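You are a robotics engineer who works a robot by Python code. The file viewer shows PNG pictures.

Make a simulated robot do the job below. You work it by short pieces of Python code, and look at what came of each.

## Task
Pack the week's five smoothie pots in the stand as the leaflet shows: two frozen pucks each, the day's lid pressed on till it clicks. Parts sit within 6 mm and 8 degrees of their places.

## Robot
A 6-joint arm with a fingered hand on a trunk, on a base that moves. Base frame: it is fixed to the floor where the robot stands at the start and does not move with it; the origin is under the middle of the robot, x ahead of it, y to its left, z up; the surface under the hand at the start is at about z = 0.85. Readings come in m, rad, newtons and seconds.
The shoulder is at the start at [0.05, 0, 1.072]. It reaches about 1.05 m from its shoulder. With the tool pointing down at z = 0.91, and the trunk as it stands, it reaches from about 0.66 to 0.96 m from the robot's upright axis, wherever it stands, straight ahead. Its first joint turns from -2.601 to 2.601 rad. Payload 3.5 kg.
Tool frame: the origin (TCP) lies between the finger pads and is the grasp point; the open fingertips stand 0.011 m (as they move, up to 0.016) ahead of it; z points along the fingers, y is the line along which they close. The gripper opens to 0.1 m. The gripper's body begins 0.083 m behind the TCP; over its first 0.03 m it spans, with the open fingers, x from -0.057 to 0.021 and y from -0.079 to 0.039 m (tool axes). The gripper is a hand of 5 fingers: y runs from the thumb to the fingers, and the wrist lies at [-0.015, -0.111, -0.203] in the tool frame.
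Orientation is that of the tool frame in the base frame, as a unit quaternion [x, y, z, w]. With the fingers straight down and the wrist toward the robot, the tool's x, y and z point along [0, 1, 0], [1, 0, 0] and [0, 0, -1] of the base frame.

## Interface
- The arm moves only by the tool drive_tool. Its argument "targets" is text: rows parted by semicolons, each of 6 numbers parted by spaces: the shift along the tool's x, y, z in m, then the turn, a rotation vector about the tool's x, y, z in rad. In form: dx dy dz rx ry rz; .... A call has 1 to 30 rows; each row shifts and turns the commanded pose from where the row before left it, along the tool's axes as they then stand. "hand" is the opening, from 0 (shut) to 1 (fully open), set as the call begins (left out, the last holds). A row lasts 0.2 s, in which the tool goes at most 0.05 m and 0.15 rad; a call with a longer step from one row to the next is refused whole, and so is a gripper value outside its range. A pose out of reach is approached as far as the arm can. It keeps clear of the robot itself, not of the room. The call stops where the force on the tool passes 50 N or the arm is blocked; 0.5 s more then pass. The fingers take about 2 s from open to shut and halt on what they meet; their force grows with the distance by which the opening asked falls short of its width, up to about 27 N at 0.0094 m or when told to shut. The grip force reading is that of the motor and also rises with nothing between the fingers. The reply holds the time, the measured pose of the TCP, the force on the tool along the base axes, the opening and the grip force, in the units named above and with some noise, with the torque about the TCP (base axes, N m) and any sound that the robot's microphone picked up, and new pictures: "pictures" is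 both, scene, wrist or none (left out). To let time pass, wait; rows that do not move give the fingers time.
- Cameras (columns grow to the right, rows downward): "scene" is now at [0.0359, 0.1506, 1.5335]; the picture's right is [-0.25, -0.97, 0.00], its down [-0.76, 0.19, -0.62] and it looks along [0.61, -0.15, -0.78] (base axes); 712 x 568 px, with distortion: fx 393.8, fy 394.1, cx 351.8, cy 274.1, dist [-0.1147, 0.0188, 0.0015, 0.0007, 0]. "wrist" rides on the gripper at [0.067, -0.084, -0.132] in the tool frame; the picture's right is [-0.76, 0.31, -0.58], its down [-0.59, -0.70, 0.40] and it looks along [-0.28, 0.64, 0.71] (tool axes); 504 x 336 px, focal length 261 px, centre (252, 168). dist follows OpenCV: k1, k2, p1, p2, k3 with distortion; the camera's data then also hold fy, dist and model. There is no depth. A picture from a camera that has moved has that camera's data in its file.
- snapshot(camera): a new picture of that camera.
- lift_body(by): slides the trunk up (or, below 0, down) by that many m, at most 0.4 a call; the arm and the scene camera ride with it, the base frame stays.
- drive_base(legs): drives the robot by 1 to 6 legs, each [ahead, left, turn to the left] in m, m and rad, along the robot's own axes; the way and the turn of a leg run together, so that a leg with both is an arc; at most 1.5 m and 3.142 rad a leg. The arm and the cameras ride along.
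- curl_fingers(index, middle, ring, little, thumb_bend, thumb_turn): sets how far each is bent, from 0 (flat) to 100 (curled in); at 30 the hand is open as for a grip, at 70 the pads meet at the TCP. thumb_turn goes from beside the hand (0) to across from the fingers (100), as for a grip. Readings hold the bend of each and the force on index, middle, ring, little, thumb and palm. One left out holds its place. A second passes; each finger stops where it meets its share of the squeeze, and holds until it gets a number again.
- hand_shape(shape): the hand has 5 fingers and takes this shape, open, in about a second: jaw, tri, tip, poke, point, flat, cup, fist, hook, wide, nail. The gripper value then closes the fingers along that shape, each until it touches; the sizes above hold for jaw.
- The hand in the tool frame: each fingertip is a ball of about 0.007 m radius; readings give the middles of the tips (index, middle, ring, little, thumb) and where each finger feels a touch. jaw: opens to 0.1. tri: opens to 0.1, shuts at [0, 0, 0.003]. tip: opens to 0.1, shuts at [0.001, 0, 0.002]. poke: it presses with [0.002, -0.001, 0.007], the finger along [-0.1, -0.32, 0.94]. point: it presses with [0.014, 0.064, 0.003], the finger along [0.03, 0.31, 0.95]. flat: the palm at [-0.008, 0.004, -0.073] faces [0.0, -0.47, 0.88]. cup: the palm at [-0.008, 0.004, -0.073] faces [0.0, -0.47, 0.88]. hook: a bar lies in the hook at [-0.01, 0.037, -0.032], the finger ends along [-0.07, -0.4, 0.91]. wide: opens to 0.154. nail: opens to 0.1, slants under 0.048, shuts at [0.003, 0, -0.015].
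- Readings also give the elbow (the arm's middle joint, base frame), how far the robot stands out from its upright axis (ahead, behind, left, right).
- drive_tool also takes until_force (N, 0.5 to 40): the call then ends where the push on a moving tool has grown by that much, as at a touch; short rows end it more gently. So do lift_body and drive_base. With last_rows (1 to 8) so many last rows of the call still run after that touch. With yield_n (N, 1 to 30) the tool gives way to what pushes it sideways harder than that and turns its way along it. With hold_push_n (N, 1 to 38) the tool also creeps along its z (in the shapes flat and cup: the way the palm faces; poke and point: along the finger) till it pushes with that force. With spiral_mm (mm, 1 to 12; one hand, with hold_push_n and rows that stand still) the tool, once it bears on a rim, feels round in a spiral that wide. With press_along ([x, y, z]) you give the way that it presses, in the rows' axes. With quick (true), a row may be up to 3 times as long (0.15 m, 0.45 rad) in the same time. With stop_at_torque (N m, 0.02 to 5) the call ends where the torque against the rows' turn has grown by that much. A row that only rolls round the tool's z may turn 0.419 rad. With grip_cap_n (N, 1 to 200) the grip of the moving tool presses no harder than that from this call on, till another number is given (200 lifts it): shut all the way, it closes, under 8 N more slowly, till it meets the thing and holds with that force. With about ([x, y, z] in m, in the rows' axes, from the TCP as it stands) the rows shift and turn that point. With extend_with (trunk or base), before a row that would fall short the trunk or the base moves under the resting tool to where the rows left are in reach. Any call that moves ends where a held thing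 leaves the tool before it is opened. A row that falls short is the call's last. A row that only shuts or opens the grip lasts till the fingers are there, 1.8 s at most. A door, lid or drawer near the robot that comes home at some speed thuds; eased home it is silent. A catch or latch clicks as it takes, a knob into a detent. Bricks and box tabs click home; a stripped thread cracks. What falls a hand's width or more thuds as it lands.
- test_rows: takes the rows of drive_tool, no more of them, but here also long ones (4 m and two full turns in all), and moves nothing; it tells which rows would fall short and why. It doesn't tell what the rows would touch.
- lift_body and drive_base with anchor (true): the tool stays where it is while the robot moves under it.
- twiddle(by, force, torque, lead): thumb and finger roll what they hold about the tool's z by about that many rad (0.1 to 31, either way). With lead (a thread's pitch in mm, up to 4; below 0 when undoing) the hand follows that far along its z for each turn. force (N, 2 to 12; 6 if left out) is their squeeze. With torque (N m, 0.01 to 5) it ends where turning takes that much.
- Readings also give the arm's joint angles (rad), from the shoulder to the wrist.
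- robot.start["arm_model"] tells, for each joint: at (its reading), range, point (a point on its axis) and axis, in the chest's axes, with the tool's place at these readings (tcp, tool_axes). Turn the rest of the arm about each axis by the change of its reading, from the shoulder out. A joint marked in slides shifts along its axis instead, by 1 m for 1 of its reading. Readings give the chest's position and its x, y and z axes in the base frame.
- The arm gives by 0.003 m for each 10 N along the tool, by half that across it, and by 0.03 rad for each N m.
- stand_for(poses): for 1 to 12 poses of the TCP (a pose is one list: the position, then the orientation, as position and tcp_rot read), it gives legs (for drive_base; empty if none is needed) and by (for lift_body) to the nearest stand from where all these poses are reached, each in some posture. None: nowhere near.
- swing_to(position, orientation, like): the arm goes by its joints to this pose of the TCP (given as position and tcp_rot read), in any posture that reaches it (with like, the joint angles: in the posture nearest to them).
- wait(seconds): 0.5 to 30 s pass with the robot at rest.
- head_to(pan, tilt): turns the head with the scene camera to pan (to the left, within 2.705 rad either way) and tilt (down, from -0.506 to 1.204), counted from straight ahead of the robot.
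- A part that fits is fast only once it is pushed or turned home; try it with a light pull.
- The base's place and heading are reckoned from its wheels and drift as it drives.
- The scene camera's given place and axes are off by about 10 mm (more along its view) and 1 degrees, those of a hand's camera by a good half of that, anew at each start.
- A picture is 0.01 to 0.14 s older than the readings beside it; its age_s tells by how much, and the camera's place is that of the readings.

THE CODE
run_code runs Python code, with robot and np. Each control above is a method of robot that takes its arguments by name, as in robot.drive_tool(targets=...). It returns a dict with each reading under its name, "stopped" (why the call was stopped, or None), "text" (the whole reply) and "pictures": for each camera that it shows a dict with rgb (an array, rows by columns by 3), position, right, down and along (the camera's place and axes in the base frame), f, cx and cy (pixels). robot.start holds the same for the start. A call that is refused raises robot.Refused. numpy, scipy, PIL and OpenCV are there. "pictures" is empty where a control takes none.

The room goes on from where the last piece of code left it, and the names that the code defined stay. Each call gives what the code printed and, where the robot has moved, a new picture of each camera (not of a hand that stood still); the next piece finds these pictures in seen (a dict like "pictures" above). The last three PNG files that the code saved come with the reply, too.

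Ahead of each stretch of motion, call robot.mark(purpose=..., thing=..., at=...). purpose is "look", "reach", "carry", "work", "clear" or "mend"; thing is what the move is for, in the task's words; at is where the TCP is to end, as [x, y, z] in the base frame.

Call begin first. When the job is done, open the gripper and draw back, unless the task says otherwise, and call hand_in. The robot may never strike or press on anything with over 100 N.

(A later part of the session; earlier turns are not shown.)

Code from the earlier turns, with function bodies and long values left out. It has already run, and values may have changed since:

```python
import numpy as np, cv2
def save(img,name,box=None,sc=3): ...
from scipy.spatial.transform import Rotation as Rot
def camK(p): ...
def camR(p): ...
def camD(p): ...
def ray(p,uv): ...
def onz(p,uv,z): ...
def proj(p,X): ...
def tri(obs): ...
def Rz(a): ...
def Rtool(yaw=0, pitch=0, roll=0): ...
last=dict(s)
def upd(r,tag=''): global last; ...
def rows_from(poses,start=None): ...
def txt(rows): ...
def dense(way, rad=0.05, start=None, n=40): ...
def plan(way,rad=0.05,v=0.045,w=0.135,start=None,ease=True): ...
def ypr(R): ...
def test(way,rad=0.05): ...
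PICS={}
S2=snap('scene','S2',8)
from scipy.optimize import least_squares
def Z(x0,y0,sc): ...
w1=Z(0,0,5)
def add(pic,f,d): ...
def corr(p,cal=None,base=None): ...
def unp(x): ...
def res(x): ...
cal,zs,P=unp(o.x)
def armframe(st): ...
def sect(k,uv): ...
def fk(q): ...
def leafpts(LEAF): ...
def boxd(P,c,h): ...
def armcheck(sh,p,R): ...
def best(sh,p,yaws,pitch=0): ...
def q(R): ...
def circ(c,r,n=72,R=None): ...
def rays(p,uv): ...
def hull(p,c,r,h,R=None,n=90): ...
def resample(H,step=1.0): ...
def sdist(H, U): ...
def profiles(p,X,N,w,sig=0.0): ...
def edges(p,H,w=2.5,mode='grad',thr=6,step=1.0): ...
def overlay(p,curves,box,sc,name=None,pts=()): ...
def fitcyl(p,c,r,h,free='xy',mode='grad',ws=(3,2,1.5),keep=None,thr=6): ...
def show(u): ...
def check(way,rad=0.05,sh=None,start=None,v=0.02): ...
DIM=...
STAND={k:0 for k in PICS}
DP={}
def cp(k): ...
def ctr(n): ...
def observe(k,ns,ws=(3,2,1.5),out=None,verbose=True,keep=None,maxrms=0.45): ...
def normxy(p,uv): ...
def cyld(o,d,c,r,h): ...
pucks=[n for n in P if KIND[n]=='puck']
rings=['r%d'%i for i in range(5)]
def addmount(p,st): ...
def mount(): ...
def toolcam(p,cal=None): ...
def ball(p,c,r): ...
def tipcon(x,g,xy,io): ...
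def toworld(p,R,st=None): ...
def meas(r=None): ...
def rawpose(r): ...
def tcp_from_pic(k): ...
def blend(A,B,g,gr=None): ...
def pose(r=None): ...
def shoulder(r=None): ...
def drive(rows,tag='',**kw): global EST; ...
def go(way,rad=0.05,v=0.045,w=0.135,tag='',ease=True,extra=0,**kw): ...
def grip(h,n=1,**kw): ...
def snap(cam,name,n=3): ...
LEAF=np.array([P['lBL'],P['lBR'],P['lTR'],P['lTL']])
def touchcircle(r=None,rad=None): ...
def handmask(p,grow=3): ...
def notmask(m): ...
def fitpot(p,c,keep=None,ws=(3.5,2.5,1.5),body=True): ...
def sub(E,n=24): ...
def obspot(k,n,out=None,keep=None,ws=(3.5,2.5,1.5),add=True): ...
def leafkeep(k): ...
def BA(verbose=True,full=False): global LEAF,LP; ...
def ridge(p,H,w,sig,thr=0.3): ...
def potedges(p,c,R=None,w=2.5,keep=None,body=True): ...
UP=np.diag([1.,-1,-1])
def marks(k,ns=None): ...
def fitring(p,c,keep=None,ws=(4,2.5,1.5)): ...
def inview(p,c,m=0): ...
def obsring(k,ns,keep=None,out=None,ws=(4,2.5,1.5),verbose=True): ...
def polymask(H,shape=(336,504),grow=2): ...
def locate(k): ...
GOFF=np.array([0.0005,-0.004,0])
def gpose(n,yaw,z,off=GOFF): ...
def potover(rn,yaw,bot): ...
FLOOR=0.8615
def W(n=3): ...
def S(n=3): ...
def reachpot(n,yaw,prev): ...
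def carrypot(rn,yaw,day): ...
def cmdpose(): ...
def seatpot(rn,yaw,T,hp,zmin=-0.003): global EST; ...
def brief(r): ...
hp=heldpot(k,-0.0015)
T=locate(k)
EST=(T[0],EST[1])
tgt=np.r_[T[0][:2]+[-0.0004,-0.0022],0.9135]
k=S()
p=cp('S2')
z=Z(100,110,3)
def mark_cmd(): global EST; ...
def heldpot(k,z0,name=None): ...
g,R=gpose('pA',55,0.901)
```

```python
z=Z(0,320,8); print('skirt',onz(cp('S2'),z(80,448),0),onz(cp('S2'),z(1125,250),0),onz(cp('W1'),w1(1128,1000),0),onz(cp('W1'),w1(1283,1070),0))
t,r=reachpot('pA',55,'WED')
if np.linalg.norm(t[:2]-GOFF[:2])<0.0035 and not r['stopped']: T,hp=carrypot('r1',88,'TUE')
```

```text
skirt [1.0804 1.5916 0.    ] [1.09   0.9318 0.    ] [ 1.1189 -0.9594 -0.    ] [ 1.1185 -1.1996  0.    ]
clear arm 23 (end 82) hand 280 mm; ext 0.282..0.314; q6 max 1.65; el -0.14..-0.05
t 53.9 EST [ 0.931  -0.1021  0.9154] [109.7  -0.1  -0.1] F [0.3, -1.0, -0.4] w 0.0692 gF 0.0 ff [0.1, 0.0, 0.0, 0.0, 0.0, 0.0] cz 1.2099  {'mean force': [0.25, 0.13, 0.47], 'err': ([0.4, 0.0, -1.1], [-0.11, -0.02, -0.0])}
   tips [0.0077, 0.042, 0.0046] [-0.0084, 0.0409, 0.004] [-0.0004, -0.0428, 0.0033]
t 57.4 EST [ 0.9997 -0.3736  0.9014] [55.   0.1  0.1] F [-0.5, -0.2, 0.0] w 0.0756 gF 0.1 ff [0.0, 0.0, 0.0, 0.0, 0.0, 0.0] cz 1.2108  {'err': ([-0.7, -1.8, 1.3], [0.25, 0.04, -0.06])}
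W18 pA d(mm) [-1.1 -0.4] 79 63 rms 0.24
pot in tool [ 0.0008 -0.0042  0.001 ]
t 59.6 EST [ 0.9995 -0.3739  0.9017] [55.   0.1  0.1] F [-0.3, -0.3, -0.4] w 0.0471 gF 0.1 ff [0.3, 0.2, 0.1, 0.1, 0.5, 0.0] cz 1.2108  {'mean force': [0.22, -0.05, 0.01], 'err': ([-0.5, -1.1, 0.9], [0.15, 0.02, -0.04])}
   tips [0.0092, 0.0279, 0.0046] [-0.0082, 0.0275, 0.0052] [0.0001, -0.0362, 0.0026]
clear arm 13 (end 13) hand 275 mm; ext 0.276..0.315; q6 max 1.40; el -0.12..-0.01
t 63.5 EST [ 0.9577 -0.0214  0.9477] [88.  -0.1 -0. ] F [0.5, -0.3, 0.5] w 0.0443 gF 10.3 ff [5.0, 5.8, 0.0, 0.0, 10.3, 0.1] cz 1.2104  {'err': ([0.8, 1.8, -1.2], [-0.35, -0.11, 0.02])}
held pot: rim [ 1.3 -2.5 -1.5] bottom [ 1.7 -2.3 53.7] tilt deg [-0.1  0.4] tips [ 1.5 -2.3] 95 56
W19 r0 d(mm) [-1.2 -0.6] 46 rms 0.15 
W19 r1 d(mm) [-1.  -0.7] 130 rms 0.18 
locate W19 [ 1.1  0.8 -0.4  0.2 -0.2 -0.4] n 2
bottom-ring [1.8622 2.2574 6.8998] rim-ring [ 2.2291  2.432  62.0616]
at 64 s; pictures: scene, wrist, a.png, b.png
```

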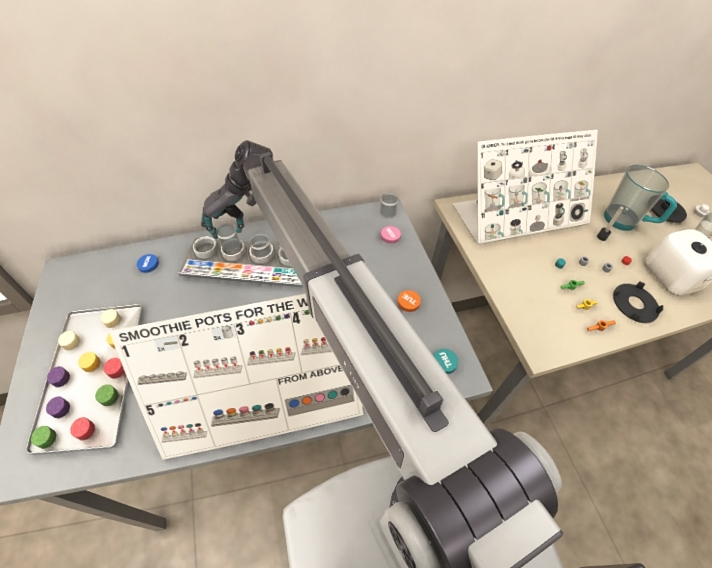

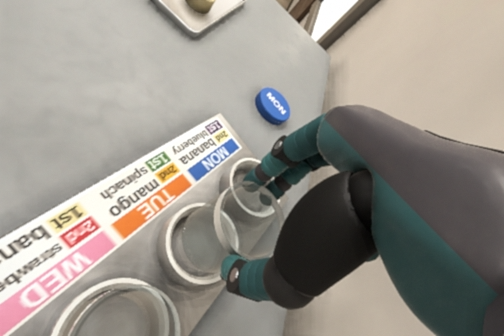

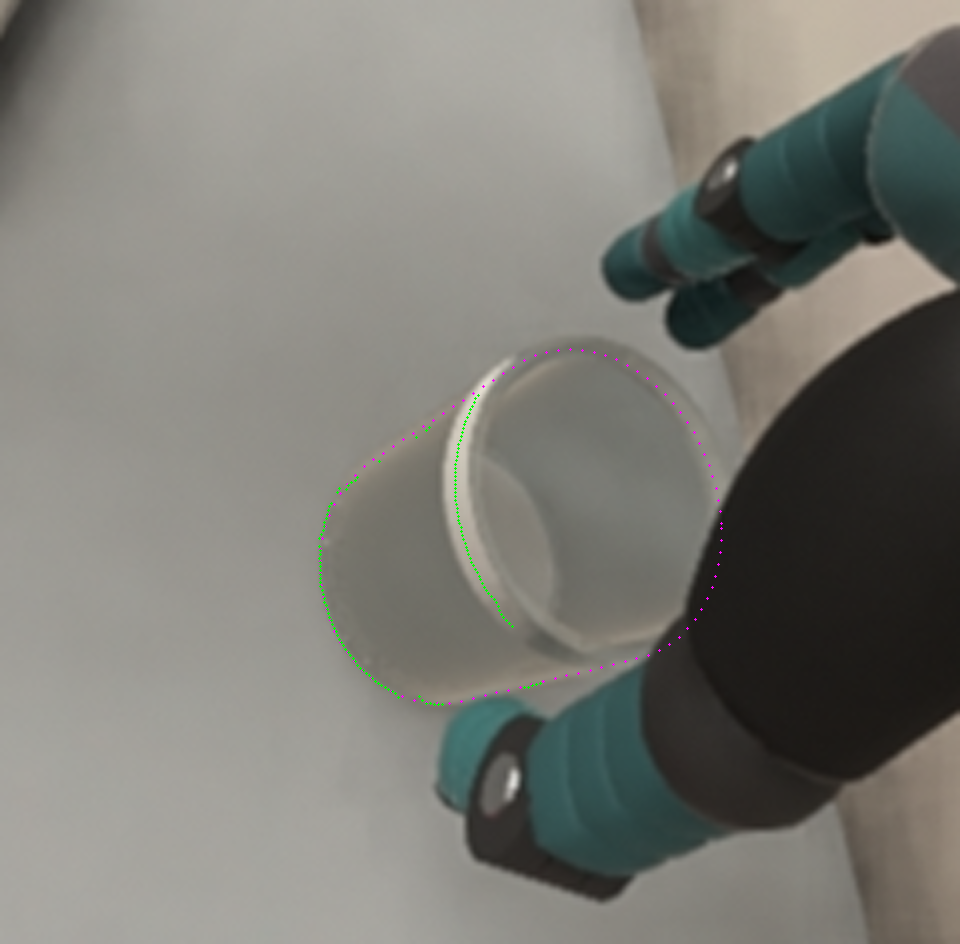

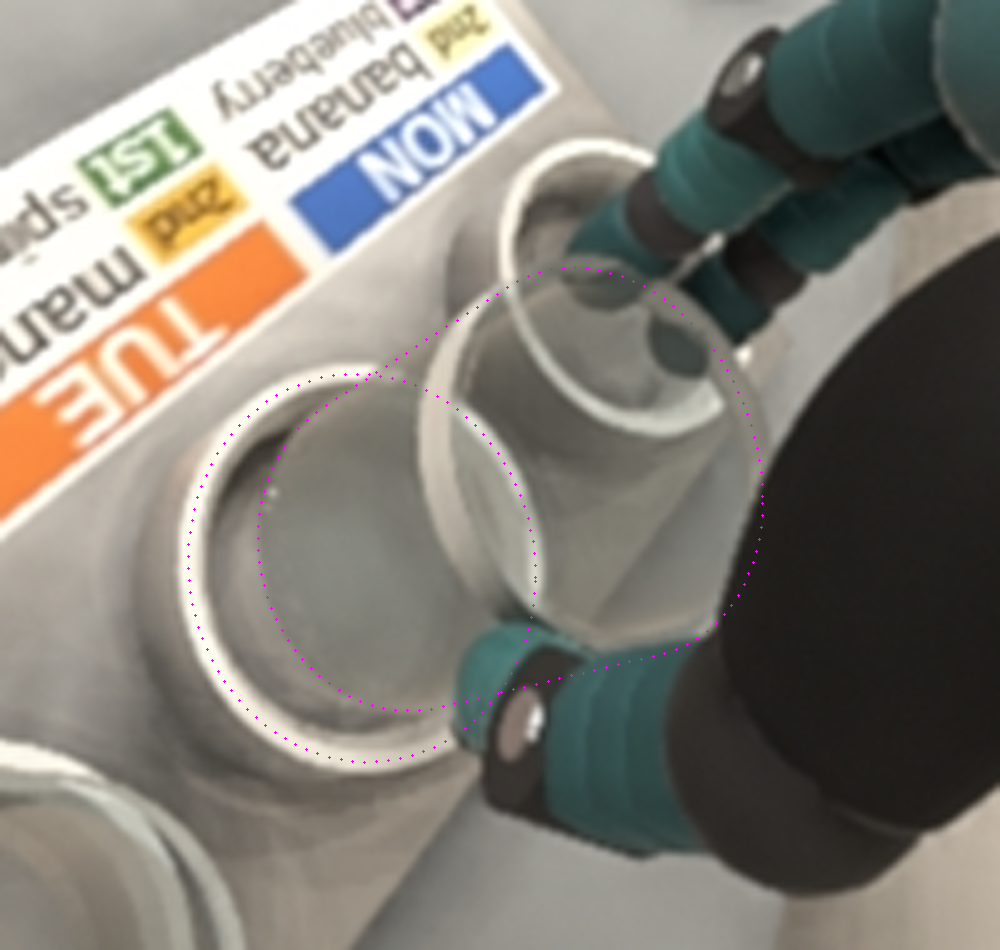

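```python
observe('W19',['MON'])
o=BA(); T=tcp_from_pic('W19'); print({k:np.round(DP[k]*1e3,1) for k in DP if STAND[k]==1})
hp=heldpot('W19',-0.001); print('bottom-ring',(T[0]+T[1]@hp[2]-P['r1'])*1e3)
def seatpot(rn,yaw,T,hp,zmin=-0.003):
    global EST
    c=cmdpose(); EST=blend(EST,T,0.9); EST=(np.r_[0.8*EST[0][:2]+0.2*c[:2],c[2]],EST[1]); R=Rtool(yaw); off=np.r_[(hp[2][:2]+hp[0][:2])/2,hp[2][2]]
    tgt=np.r_[P[rn][:2],FLOOR]-R@off; print('target',tgt,'cmd',c,'pic',T[0])
    way=[(tgt+[0,0,0.025],R),(tgt+[0,0,zmin],R)]; check(way,0.003)
    return go(way,0.003,v=0.005,ease=False,until_force=4)
r=seatpot('r1',88,T,hp)
k=S(); overlay(cp(k),[proj(cp(k),LEAF)],(160,150,440,350),5,'b.png');
```

```text
W19 MON d(mm) -0.7 -1.0 n 112 rms 0.07 
rms px 0.24 cal {'scene': array([ 0.0029,  0.0092, -0.0146,  0.0032,  0.0001, -0.023 ]), 'wrist': array([-0.002 ,  0.0006, -0.0038,  0.0044,  0.008 ,  0.0006])} sd [0.0005 0.0004 0.0009 0.001  0.001  0.0012]
tab 0.8474±1.1 lid_z 0.8605±0.9 lid_r 0.0291±0.1 lid_h 0.0125±0.2 puck_z 0.8740±1.3 puck_r 0.0212±0.1 puck_h 0.0215±0.3 ring_z 0.8843±0.9 ring_r 0.0304±0.1 pot_z 0.9024±1.0 pot_r 0.0252±0.1 pot_h 0.0551±0.5 lT 1.1126±1.1 lB 0.8520±1.5 t2BL 0.8069±6.3 potS_z 0.9117±35.4 potS_r 0.0262±50.0 potS_h 0.0500±50.0 band_z 0.8998±1.0 band_r 0.0254±0.2 bandS_z 0.9092±35.4 bandS_r 0.0254±0.3
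base {0: array([0., 0., 0.]), 1: array([-0.0011,  0.0006, -0.0027])}
{'S7': array([-0.3,  0.1,  0.4, -0.2,  0. ,  0.6]), 'W7': array([ 0.1,  0. ,  0.2,  0.1, -0.5,  0.2]), 'W8': array([-0.4, -0.9, -0.7, -0.7,  0. , -0.4]), 'W9': array([-0. , -0.1,  0.2,  0.1, -0.2,  0.5]), 'W11': array([-0.5,  0.3, -0.4,  0. ,  0.2,  0.1]), 'W14': array([-0.1,  0.3, -0.1,  0.1,  0.1,  0.1]), 'W16': array([ 0.9,  0.3, -0.1,  0.1, -0.3, -0.2]), 'W19': array([ 0.3, -0.1,  0.1,  0.6, -0.3, -0.8])}
held pot: rim [ 1.1 -2.4 -1.1] bottom [ 1.5 -2.2 54. ] tilt deg [-0.2  0.4] tips [ 1.5 -2.3] 96 56
bottom-ring [1.7896 2.211  6.8775]
target [ 0.9568 -0.0228  0.9155] cmd [ 0.9573 -0.0203  0.947 ] pic [ 0.9588 -0.0204  0.9452]
clear arm 11 (end 11) hand 281 mm; ext 0.314..0.315; q6 max 1.33; el -0.12..-0.10
t 65.6 EST [ 0.9556 -0.0232  0.918 ] [88.1  0.1 -0.3] F [0.4, 0.4, 0.3] w 0.0443 gF 9.6 ff [5.4, 5.7, 0.0, 0.0, 10.9, 0.0] cz 1.2104 STOP stopped in row 7: the force on the tool changed by as much as was aske {'err': ([-1.3, -0.4, 5.5], [0.11, -0.35, 0.13])}
at 66 s; pictures: scene, wrist, b.png
```

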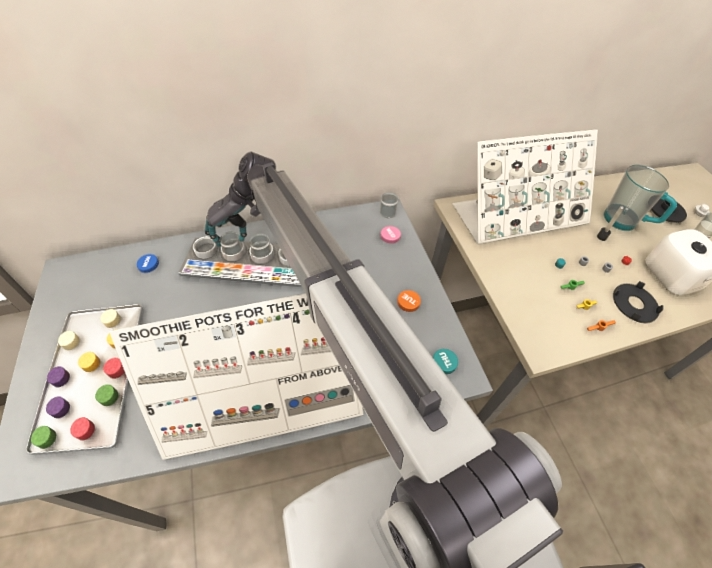

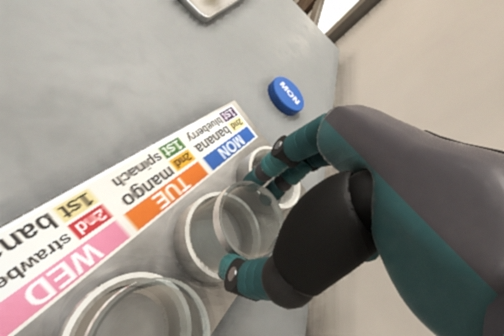

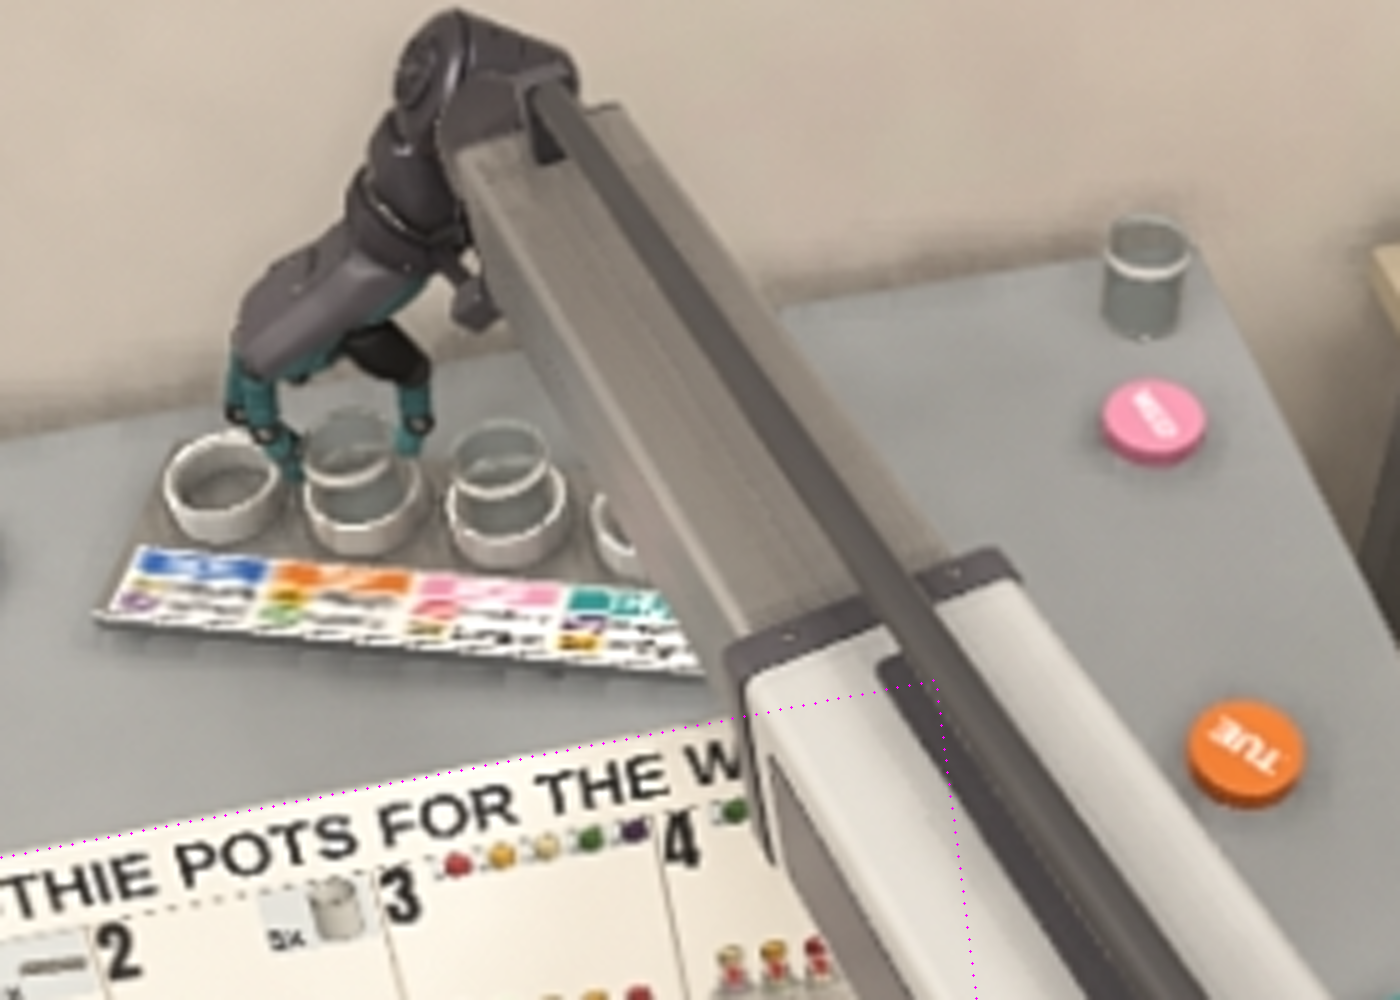

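```python
def close(cap=10,need=2.5):
    r=grip(0,3,grip_cap_n=cap)
    for i in range(3):
        if r['finger forces'][4]>=need: break
        r=grip(0,1)
    return r
def reachpot(n,yaw,prev,op=0.76):
    g,R=gpose(n,yaw,0.901)
    way=[(np.r_[EST[0][:2],0.968],EST[1]),(np.r_[g[:2],0.968],R),(g,R)]
    check(way,0.03)
    robot.mark(purpose='clear',thing='the pot in the %s socket'%prev,at=way[0][0].tolist())
    grip(0.68)
    robot.mark(purpose='reach',thing='the next smoothie pot',at=g.tolist())
    r=go(way,0.03,v=0.04,hand=op)
    k=W(); out=([],[]);c=obspot(k,n,out,add=False); T=tcp_from_pic(k); t=T[1].T@(c-T[0]); print('pot in tool',t)
    overlay(cp(k),out[0],(100,100,340,336),4,'a.png',out[1]); return t,r
def carrypot(rn,yaw,day):
    close(); mark_cmd()
    tgt,R=potover(rn,yaw,np.array([0.0015,-0.003,0.055])); p0=EST[0]
    way=[(np.r_[p0[:2],1.0],EST[1]),(np.r_[tgt[:2],1.0],R),(tgt,R)]
    check(way+[(tgt-[0,0,0.032],R)],0.028)
    robot.mark(purpose='carry',thing='smoothie pot to the %s socket'%day,at=(tgt-[0,0,0.032]).tolist())
    r=go(way,0.028,v=0.04)
    k=W(); hp=heldpot(k,-0.001)
    obsring(k,[n for n in rings if n<=rn],notmask(handmask(PICS[k])|polymask(hp[3])))
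    T=locate(k); print('bottom-ring',(T[0]+T[1]@hp[2]-P[rn])*1e3,'rim-ring',(T[0]+T[1]@hp[0]-P[rn])*1e3)
    overlay(cp(k),marks(k,[rn])+[hp[3]],(130,130,330,320),5,'b.png'); return T,hp
mark_cmd(); print(P['pB'])
t,r=reachpot('pB',30,'TUE',0.73)
if np.linalg.norm(t[:2]-GOFF[:2])<0.0035 and not r['stopped']: T,hp=carrypot('r0',66,'MON')
```

```text
[ 1.0343 -0.5     0.9024]
clear arm 24 (end 123) hand 275 mm; ext 0.275..0.318; q6 max 1.37; el -0.13..-0.05
t 67.3 EST [ 0.9556 -0.0229  0.9177] [88.1  0.1 -0.3] F [0.0, 0.0, -0.2] w 0.0691 gF 0.1 ff [0.1, 0.0, 0.1, 0.0, 0.1, 0.0] cz 1.2104  {'mean force': [0.24, -0.09, 0.17], 'err': ([-0.2, -0.2, 0.3], [0.0, 0.0, 0.0])}
   tips [0.0091, 0.0411, 0.0044] [-0.0083, 0.0406, 0.0046] [-0.0001, -0.0423, 0.0036]
t 71.7 EST [ 1.0384 -0.4993  0.9003] [29.9 -0.1  0.1] F [-0.1, 0.1, -0.2] w 0.0731 gF 0.0 ff [0.0, 0.1, 0.1, 0.0, 0.0, 0.1] cz 1.211  {'err': ([1.1, -2.9, -2.3], [0.02, 0.26, -0.15])}
W21 pB d(mm) [-1.4  0.2] 64 68 rms 0.28
pot in tool [ 0.0033 -0.0053 -0.0033]
t 73.8 EST [ 1.0386 -0.4999  0.8999] [29.9 -0.1  0. ] F [0.0, 0.5, 0.5] w 0.0424 gF 9.4 ff [6.3, 4.9, 0.0, 0.0, 11.6, 0.1] cz 1.211  {'mean force': [-0.13, -0.1, -0.02], 'err': ([0.8, -2.1, -1.4], [-0.11, -0.04, 0.01])}
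   tips [0.0091, 0.0269, 0.0036] [-0.0089, 0.0244, 0.0044] [-0.0003, -0.0344, 0.0028]
clear arm 12 (end 12) hand 277 mm; ext 0.270..0.325; q6 max 1.15; el -0.11..-0.01
t 78.7 EST [0.9851 0.054  0.9476] [65.9  0.   0.1] F [0.7, 0.1, 0.1] w 0.0425 gF 10.0 ff [6.6, 5.7, 0.0, 0.0, 12.3, 0.1] cz 1.2106  {'err': ([-0.5, -1.5, -2.4], [0.16, 0.2, -0.28])}
held pot: rim [ 1.5 -3.3 -1. ] bottom [ 1.5 -3.3 54.1] tilt deg [0. 0.] tips [ 1.5 -3.3] 0 0
W22 r0 d(mm) [0. 0.] 0 rms 9.00 SKIP
locate W22 [0. 0. 0. 0. 0. 0.] n 0
bottom-ring [-0.1183 -0.3525  7.3994] rim-ring [ 0.0295 -0.4217 62.5087]
at 79 s; pictures: scene, wrist, a.png, b.png
```

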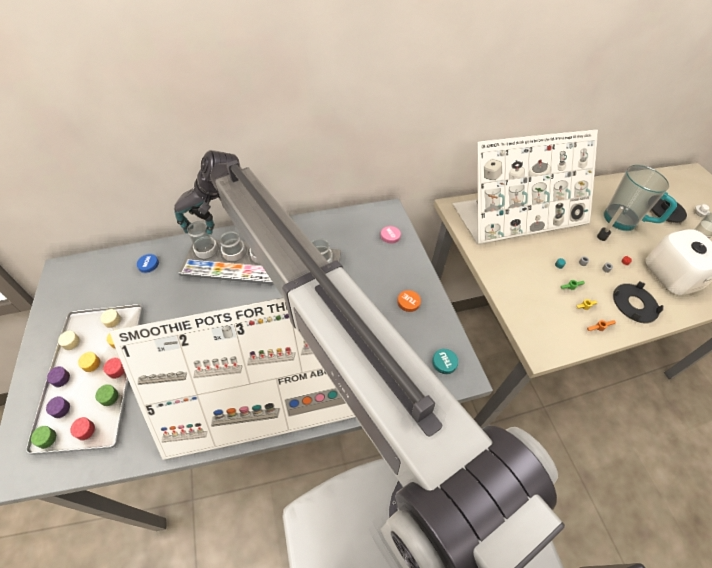

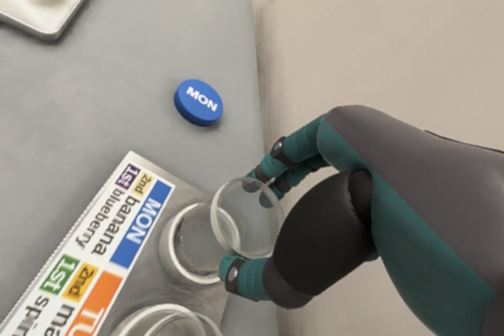

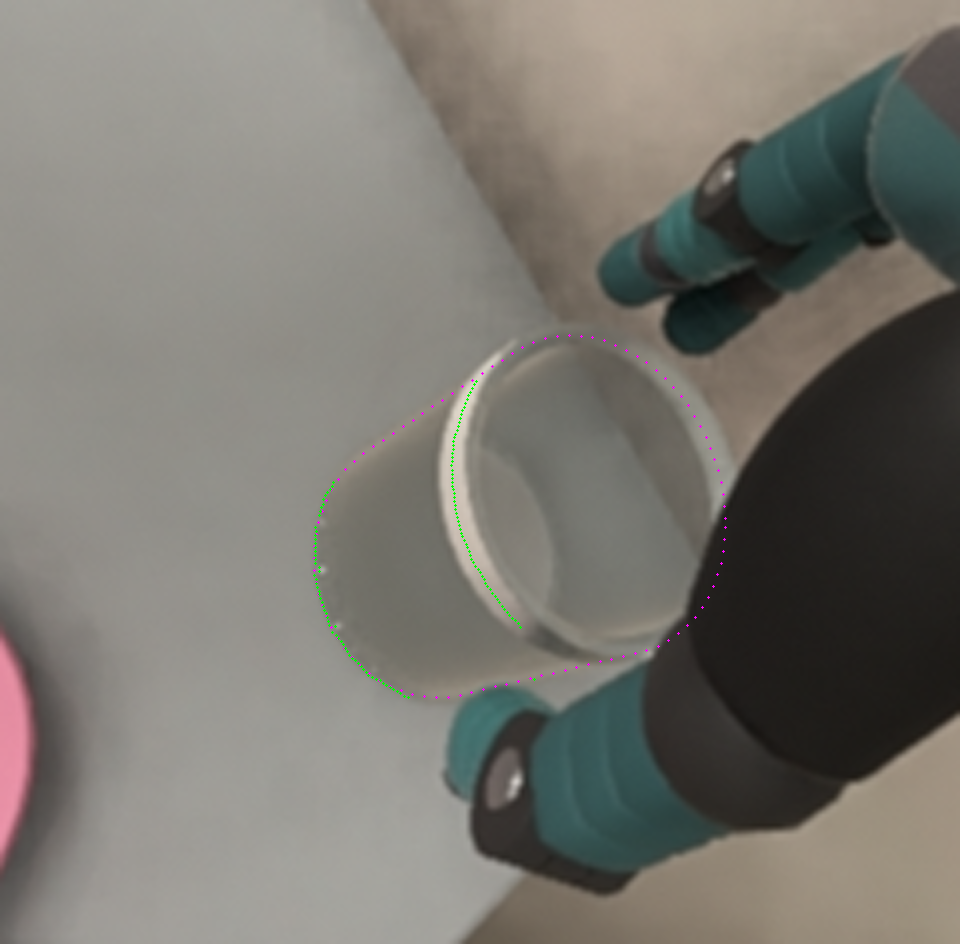

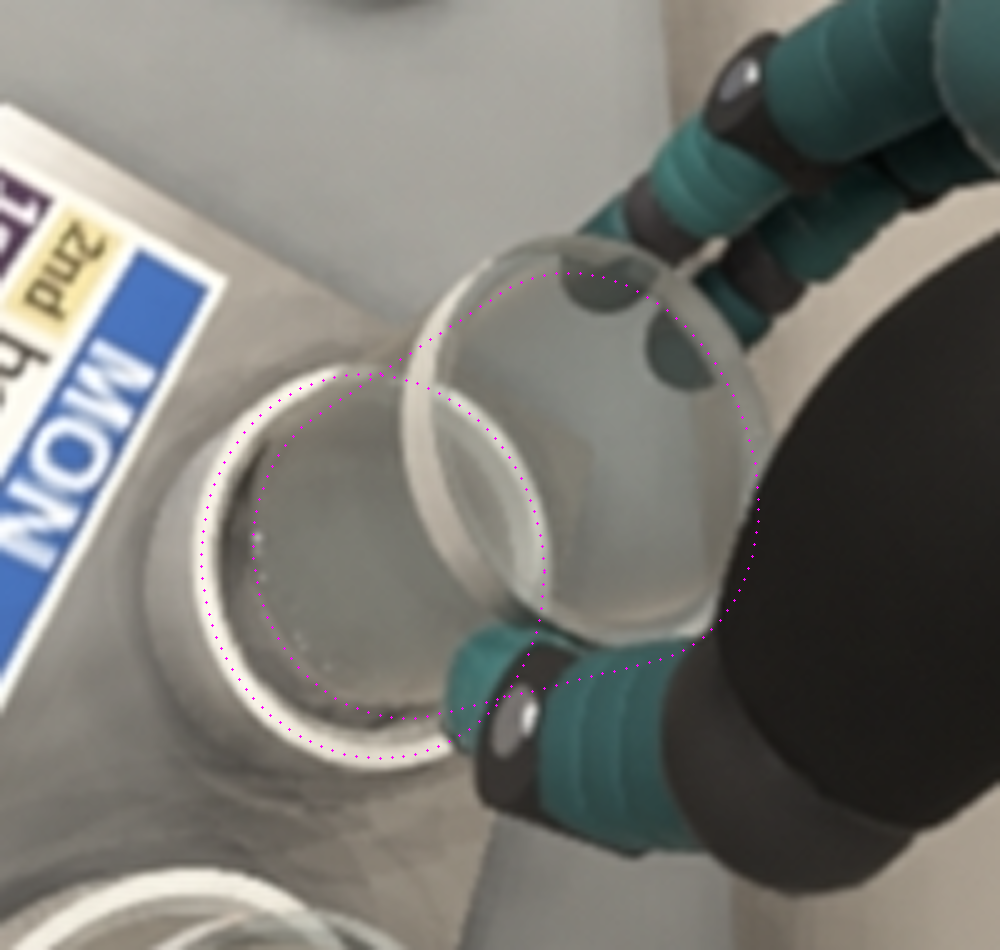

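```python
def handmask(p,grow=3):
    im=p['rgb'].astype(int); R_,G_,B_=im[...,0],im[...,1],im[...,2]
    m=((G_-R_>14)&(B_-R_>10)&(R_<90))|(im.max(2)<62)
    zone=polymask(np.array([[235,150],[330,95],[504,140],[504,336],[205,336],[200,270],[235,240]]),grow=0)
    m=(m&zone).astype(np.uint8); cv2.fillPoly(m,[np.array([[318,125],[335,103],[365,106],[504,150],[504,336],[420,336],[375,258],[300,308],[272,262],[280,220],[310,185],[335,172]])],1)
    n,l,st,_=cv2.connectedComponentsWithStats(m); m=(l==l[300,480]).astype(np.uint8)
    return cv2.dilate(m,np.ones((2*grow+1,2*grow+1),np.uint8))>0
k='W22'; hp=heldpot(k,-0.0035)
obsring(k,['r0'],notmask(handmask(PICS[k])|polymask(hp[3])));observe(k,['MON'])
T=locate(k); print('bottom-ring',(T[0]+T[1]@hp[2]-P['r0'])*1e3,'rim-ring',(T[0]+T[1]@hp[0]-P['r0'])*1e3)
overlay(cp(k),marks(k,['r0'])+[hp[3]],(130,130,330,320),5,'b.png');
```

```text
held pot: rim [ 2.9 -3.5 -3.2] bottom [ 2.8 -3.  51.9] tilt deg [-0.6 -0.1] tips [ 1.5 -3.3] 85 40
W22 r0 d(mm) [0.3 0. ] 119 rms 0.18 
W22 MON d(mm) 0.1 -0.6 n 143 rms 0.10 
locate W22 [-0.4 -0.2  0.4  0.6 -0.1 -0.3] n 2
bottom-ring [-1.5381  0.4156 10.0579] rim-ring [-1.6728 -0.1476 65.1644]
at 79 s; pictures: b.png
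```

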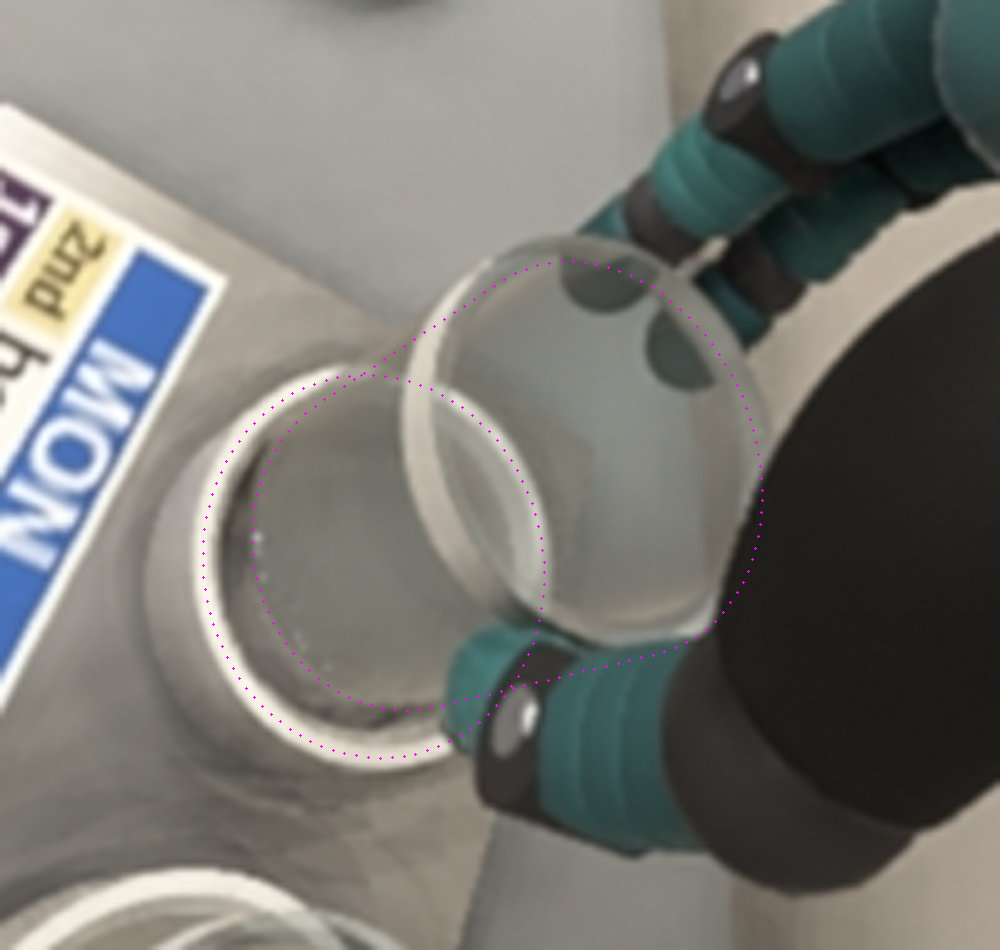

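```python
hp=(np.array([0.0042,-0.003,-0.0035]),hp[1],hp[2],hp[3])
r=seatpot('r0',66,T,hp,-0.0005)
k=S(); overlay(cp(k),[proj(cp(k),LEAF)],(100,130,400,350),5,'b.png');
```

```text
target [0.9871 0.0536 0.9134] cmd [0.9853 0.0547 0.9488] pic [0.9851 0.0542 0.9462]
clear arm 10 (end 10) hand 280 mm; ext 0.324..0.326; q6 max 1.06; el -0.12..-0.10
t 80.7 EST [0.9871 0.0536 0.9133] [66.1 -0.  -0. ] F [-0.8, 0.1, 0.3] w 0.0407 gF 9.7 ff [7.1, 5.1, 0.0, 0.0, 12.6, 0.1] cz 1.2106  {'err': ([-0.2, -0.2, 1.5], [-0.11, 0.02, 0.31])}
at 81 s; pictures: scene, wrist, b.png
```

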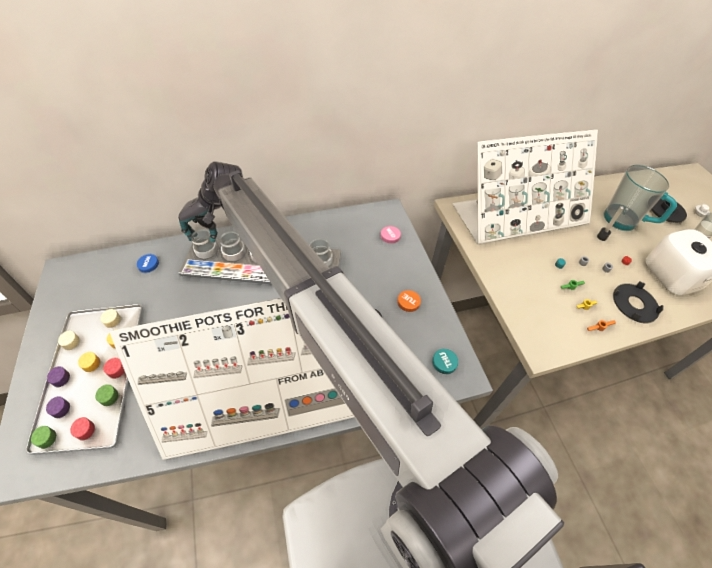

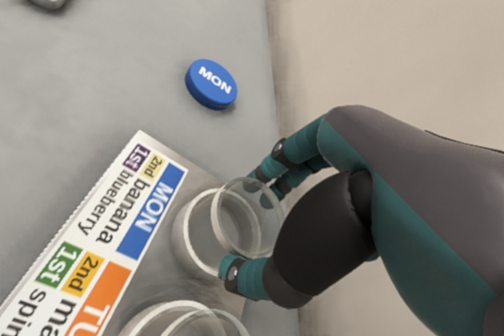

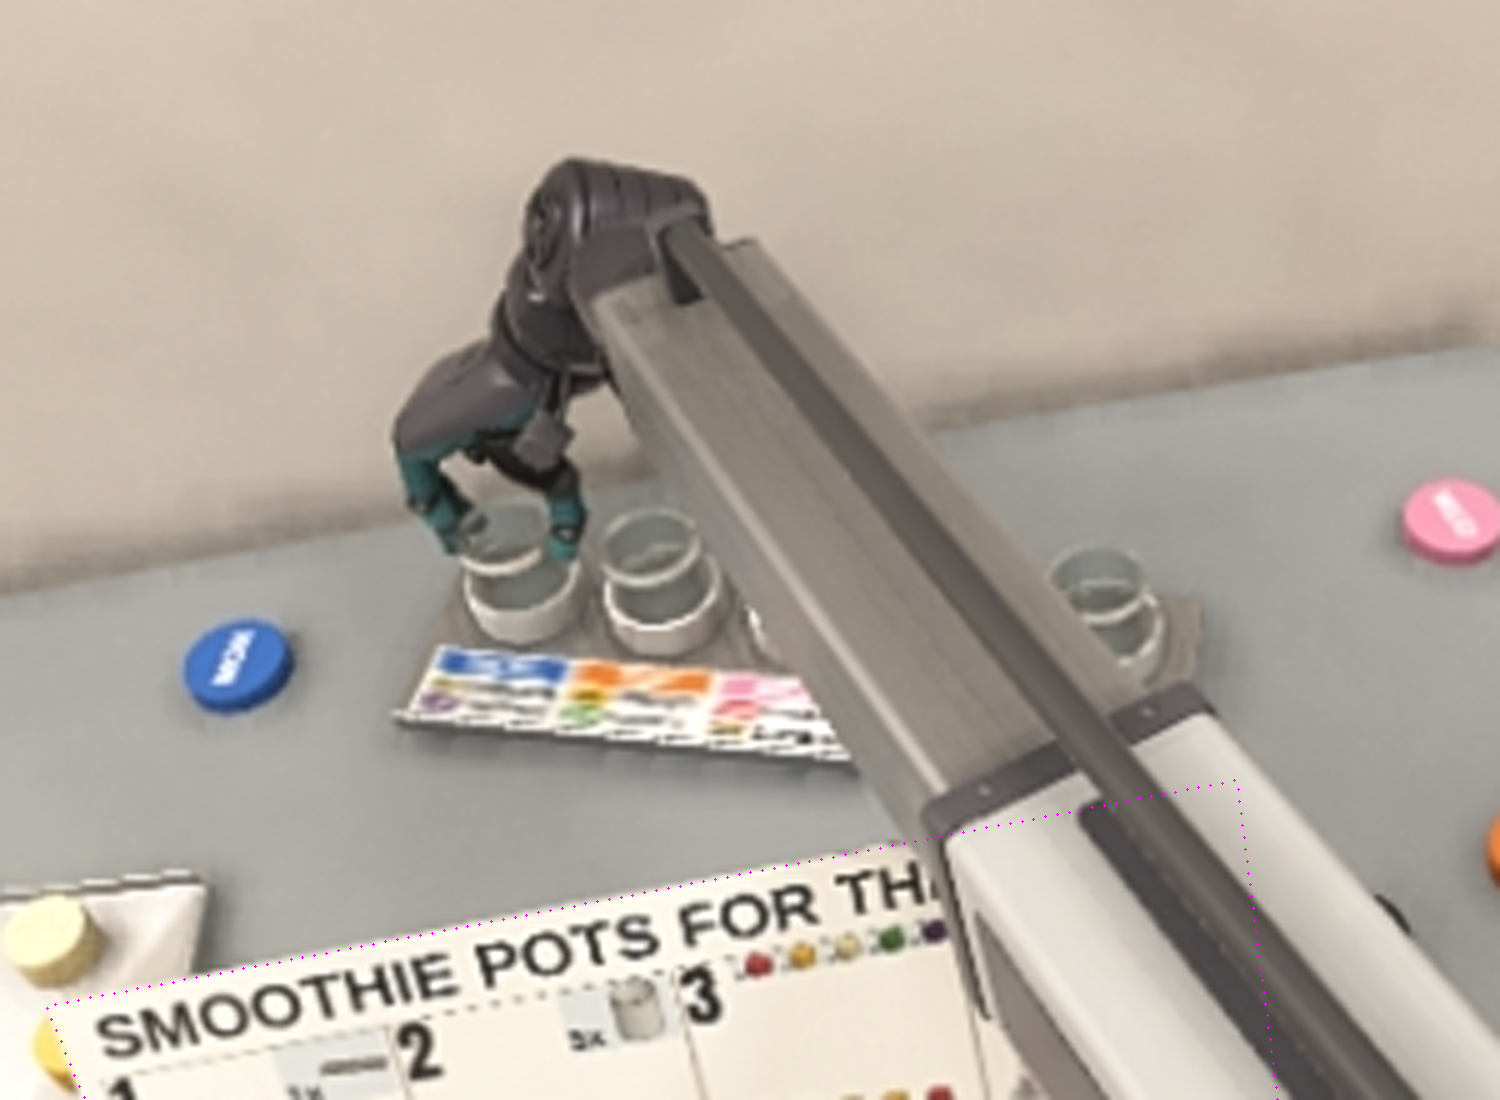

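```python
for by in(0.06,0.1,0.14,0.18):
  for bx in(0.15,0.165):
    sh=np.array([bx+.05,by,1.2102]); Y=range(-150,-30,5)
    print(bx,by,'pots',[best(sh,np.r_[P['r%d'%i][:2],0.93],Y) for i in range(5)],'lid',best(sh,np.r_[P['MON'][:2],0.86],Y),best(sh,np.r_[P['r0'][:2],0.92],Y))
    print('      ',[(n,best(sh,np.r_[P[n][:2],0.873],Y)) for n in pucks])
save(PICS['W10']['rgb'],'a.png',(270,0,380,90),10)
save(PICS['W19']['rgb'],'b.png',(140,0,260,60),10)
save(PICS['W0']['rgb'],'c.png',(80,40,200,140),10)
```

```text
0.15 0.06 pots [(22, -100), (23, -120), (22, -130), (21, -140), (20, -150)] lid (1, -80) (17, -100)
       [('cream1', (60, -60)), ('cream2', (116, -55)), ('green1', (83, -115)), ('green2', (193, -85)), ('purple1', (150, -50)), ('purple2', (170, -35)), ('red1', (89, -60)), ('red2', (112, -90)), ('yel1', (66, -65)), ('yel2', (112, -55))]
0.165 0.06 pots [(14, -100), (15, -125), (14, -135), (15, -150), (17, -150)] lid (-2, -70) (10, -105)
       [('cream1', (57, -65)), ('cream2', (112, -55)), ('green1', (83, -115)), ('green2', (189, -80)), ('purple1', (146, -55)), ('purple2', (167, -35)), ('red1', (87, -60)), ('red2', (112, -90)), ('yel1', (63, -60)), ('yel2', (109, -60))]
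0.15 0.1 pots [(22, -95), (23, -120), (22, -130), (21, -140), (19, -140)] lid (17, -75) (18, -105)
       [('cream1', (75, -65)), ('cream2', (131, -55)), ('green1', (83, -115)), ('green2', (197, -90)), ('purple1', (163, -55)), ('purple2', (174, -90)), ('red1', (100, -65)), ('red2', (117, -145)), ('yel1', (79, -65)), ('yel2', (125, -60))]
0.165 0.1 pots [(14, -105), (15, -130), (14, -130), (15, -140), (19, -145)] lid (6, -75) (10, -105)
       [('cream1', (72, -65)), ('cream2', (127, -55)), ('green1', (83, -115)), ('green2', (197, -90)), ('purple1', (159, -55)), ('purple2', (172, -85)), ('red1', (98, -65)), ('red2', (115, -140)), ('yel1', (77, -70)), ('yel2', (121, -55))]
0.15 0.14 pots [(23, -105), (22, -110), (22, -130), (20, -130), (18, -130)] lid (29, -80) (18, -105)
       [('cream1', (91, -70)), ('cream2', (147, -60)), ('green1', (83, -115)), ('green2', (197, -90)), ('purple1', (177, -60)), ('purple2', (182, -100)), ('red1', (100, -70)), ('red2', (121, -150)), ('yel1', (93, -70)), ('yel2', (138, -60))]
0.165 0.14 pots [(15, -115), (14, -120), (14, -130), (16, -140), (19, -130)] lid (26, -80) (11, -110)
       [('cream1', (89, -70)), ('cream2', (143, -60)), ('green1', (83, -115)), ('green2', (197, -90)), ('purple1', (173, -60)), ('purple2', (180, -95)), ('red1', (95, -110)), ('red2', (121, -150)), ('yel1', (91, -75)), ('yel2', (135, -60))]
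0.15 0.18 pots [(23, -105), (22, -115), (21, -120), (19, -120), (17, -120)] lid (49, -85) (18, -105)
       [('cream1', (108, -75)), ('cream2', (164, -65)), ('green1', (83, -115)), ('green2', (196, -95)), ('purple1', (191, -55)), ('purple2', (184, -100)), ('red1', (104, -120)), ('red2', (121, -150)), ('yel1', (107, -75)), ('yel2', (152, -65))]
0.165 0.18 pots [(15, -110), (15, -120), (14, -120), (18, -135), (18, -125)] lid (47, -80) (11, -105)
       [('cream1', (106, -75)), ('cream2', (160, -60)), ('green1', (83, -120)), ('green2', (196, -130)), ('purple1', (187, -55)), ('purple2', (184, -100)), ('red1', (102, -120)), ('red2', None), ('yel1', (105, -70)), ('yel2', (149, -65))]
at 81 s; pictures: a.png, b.png, c.png
```

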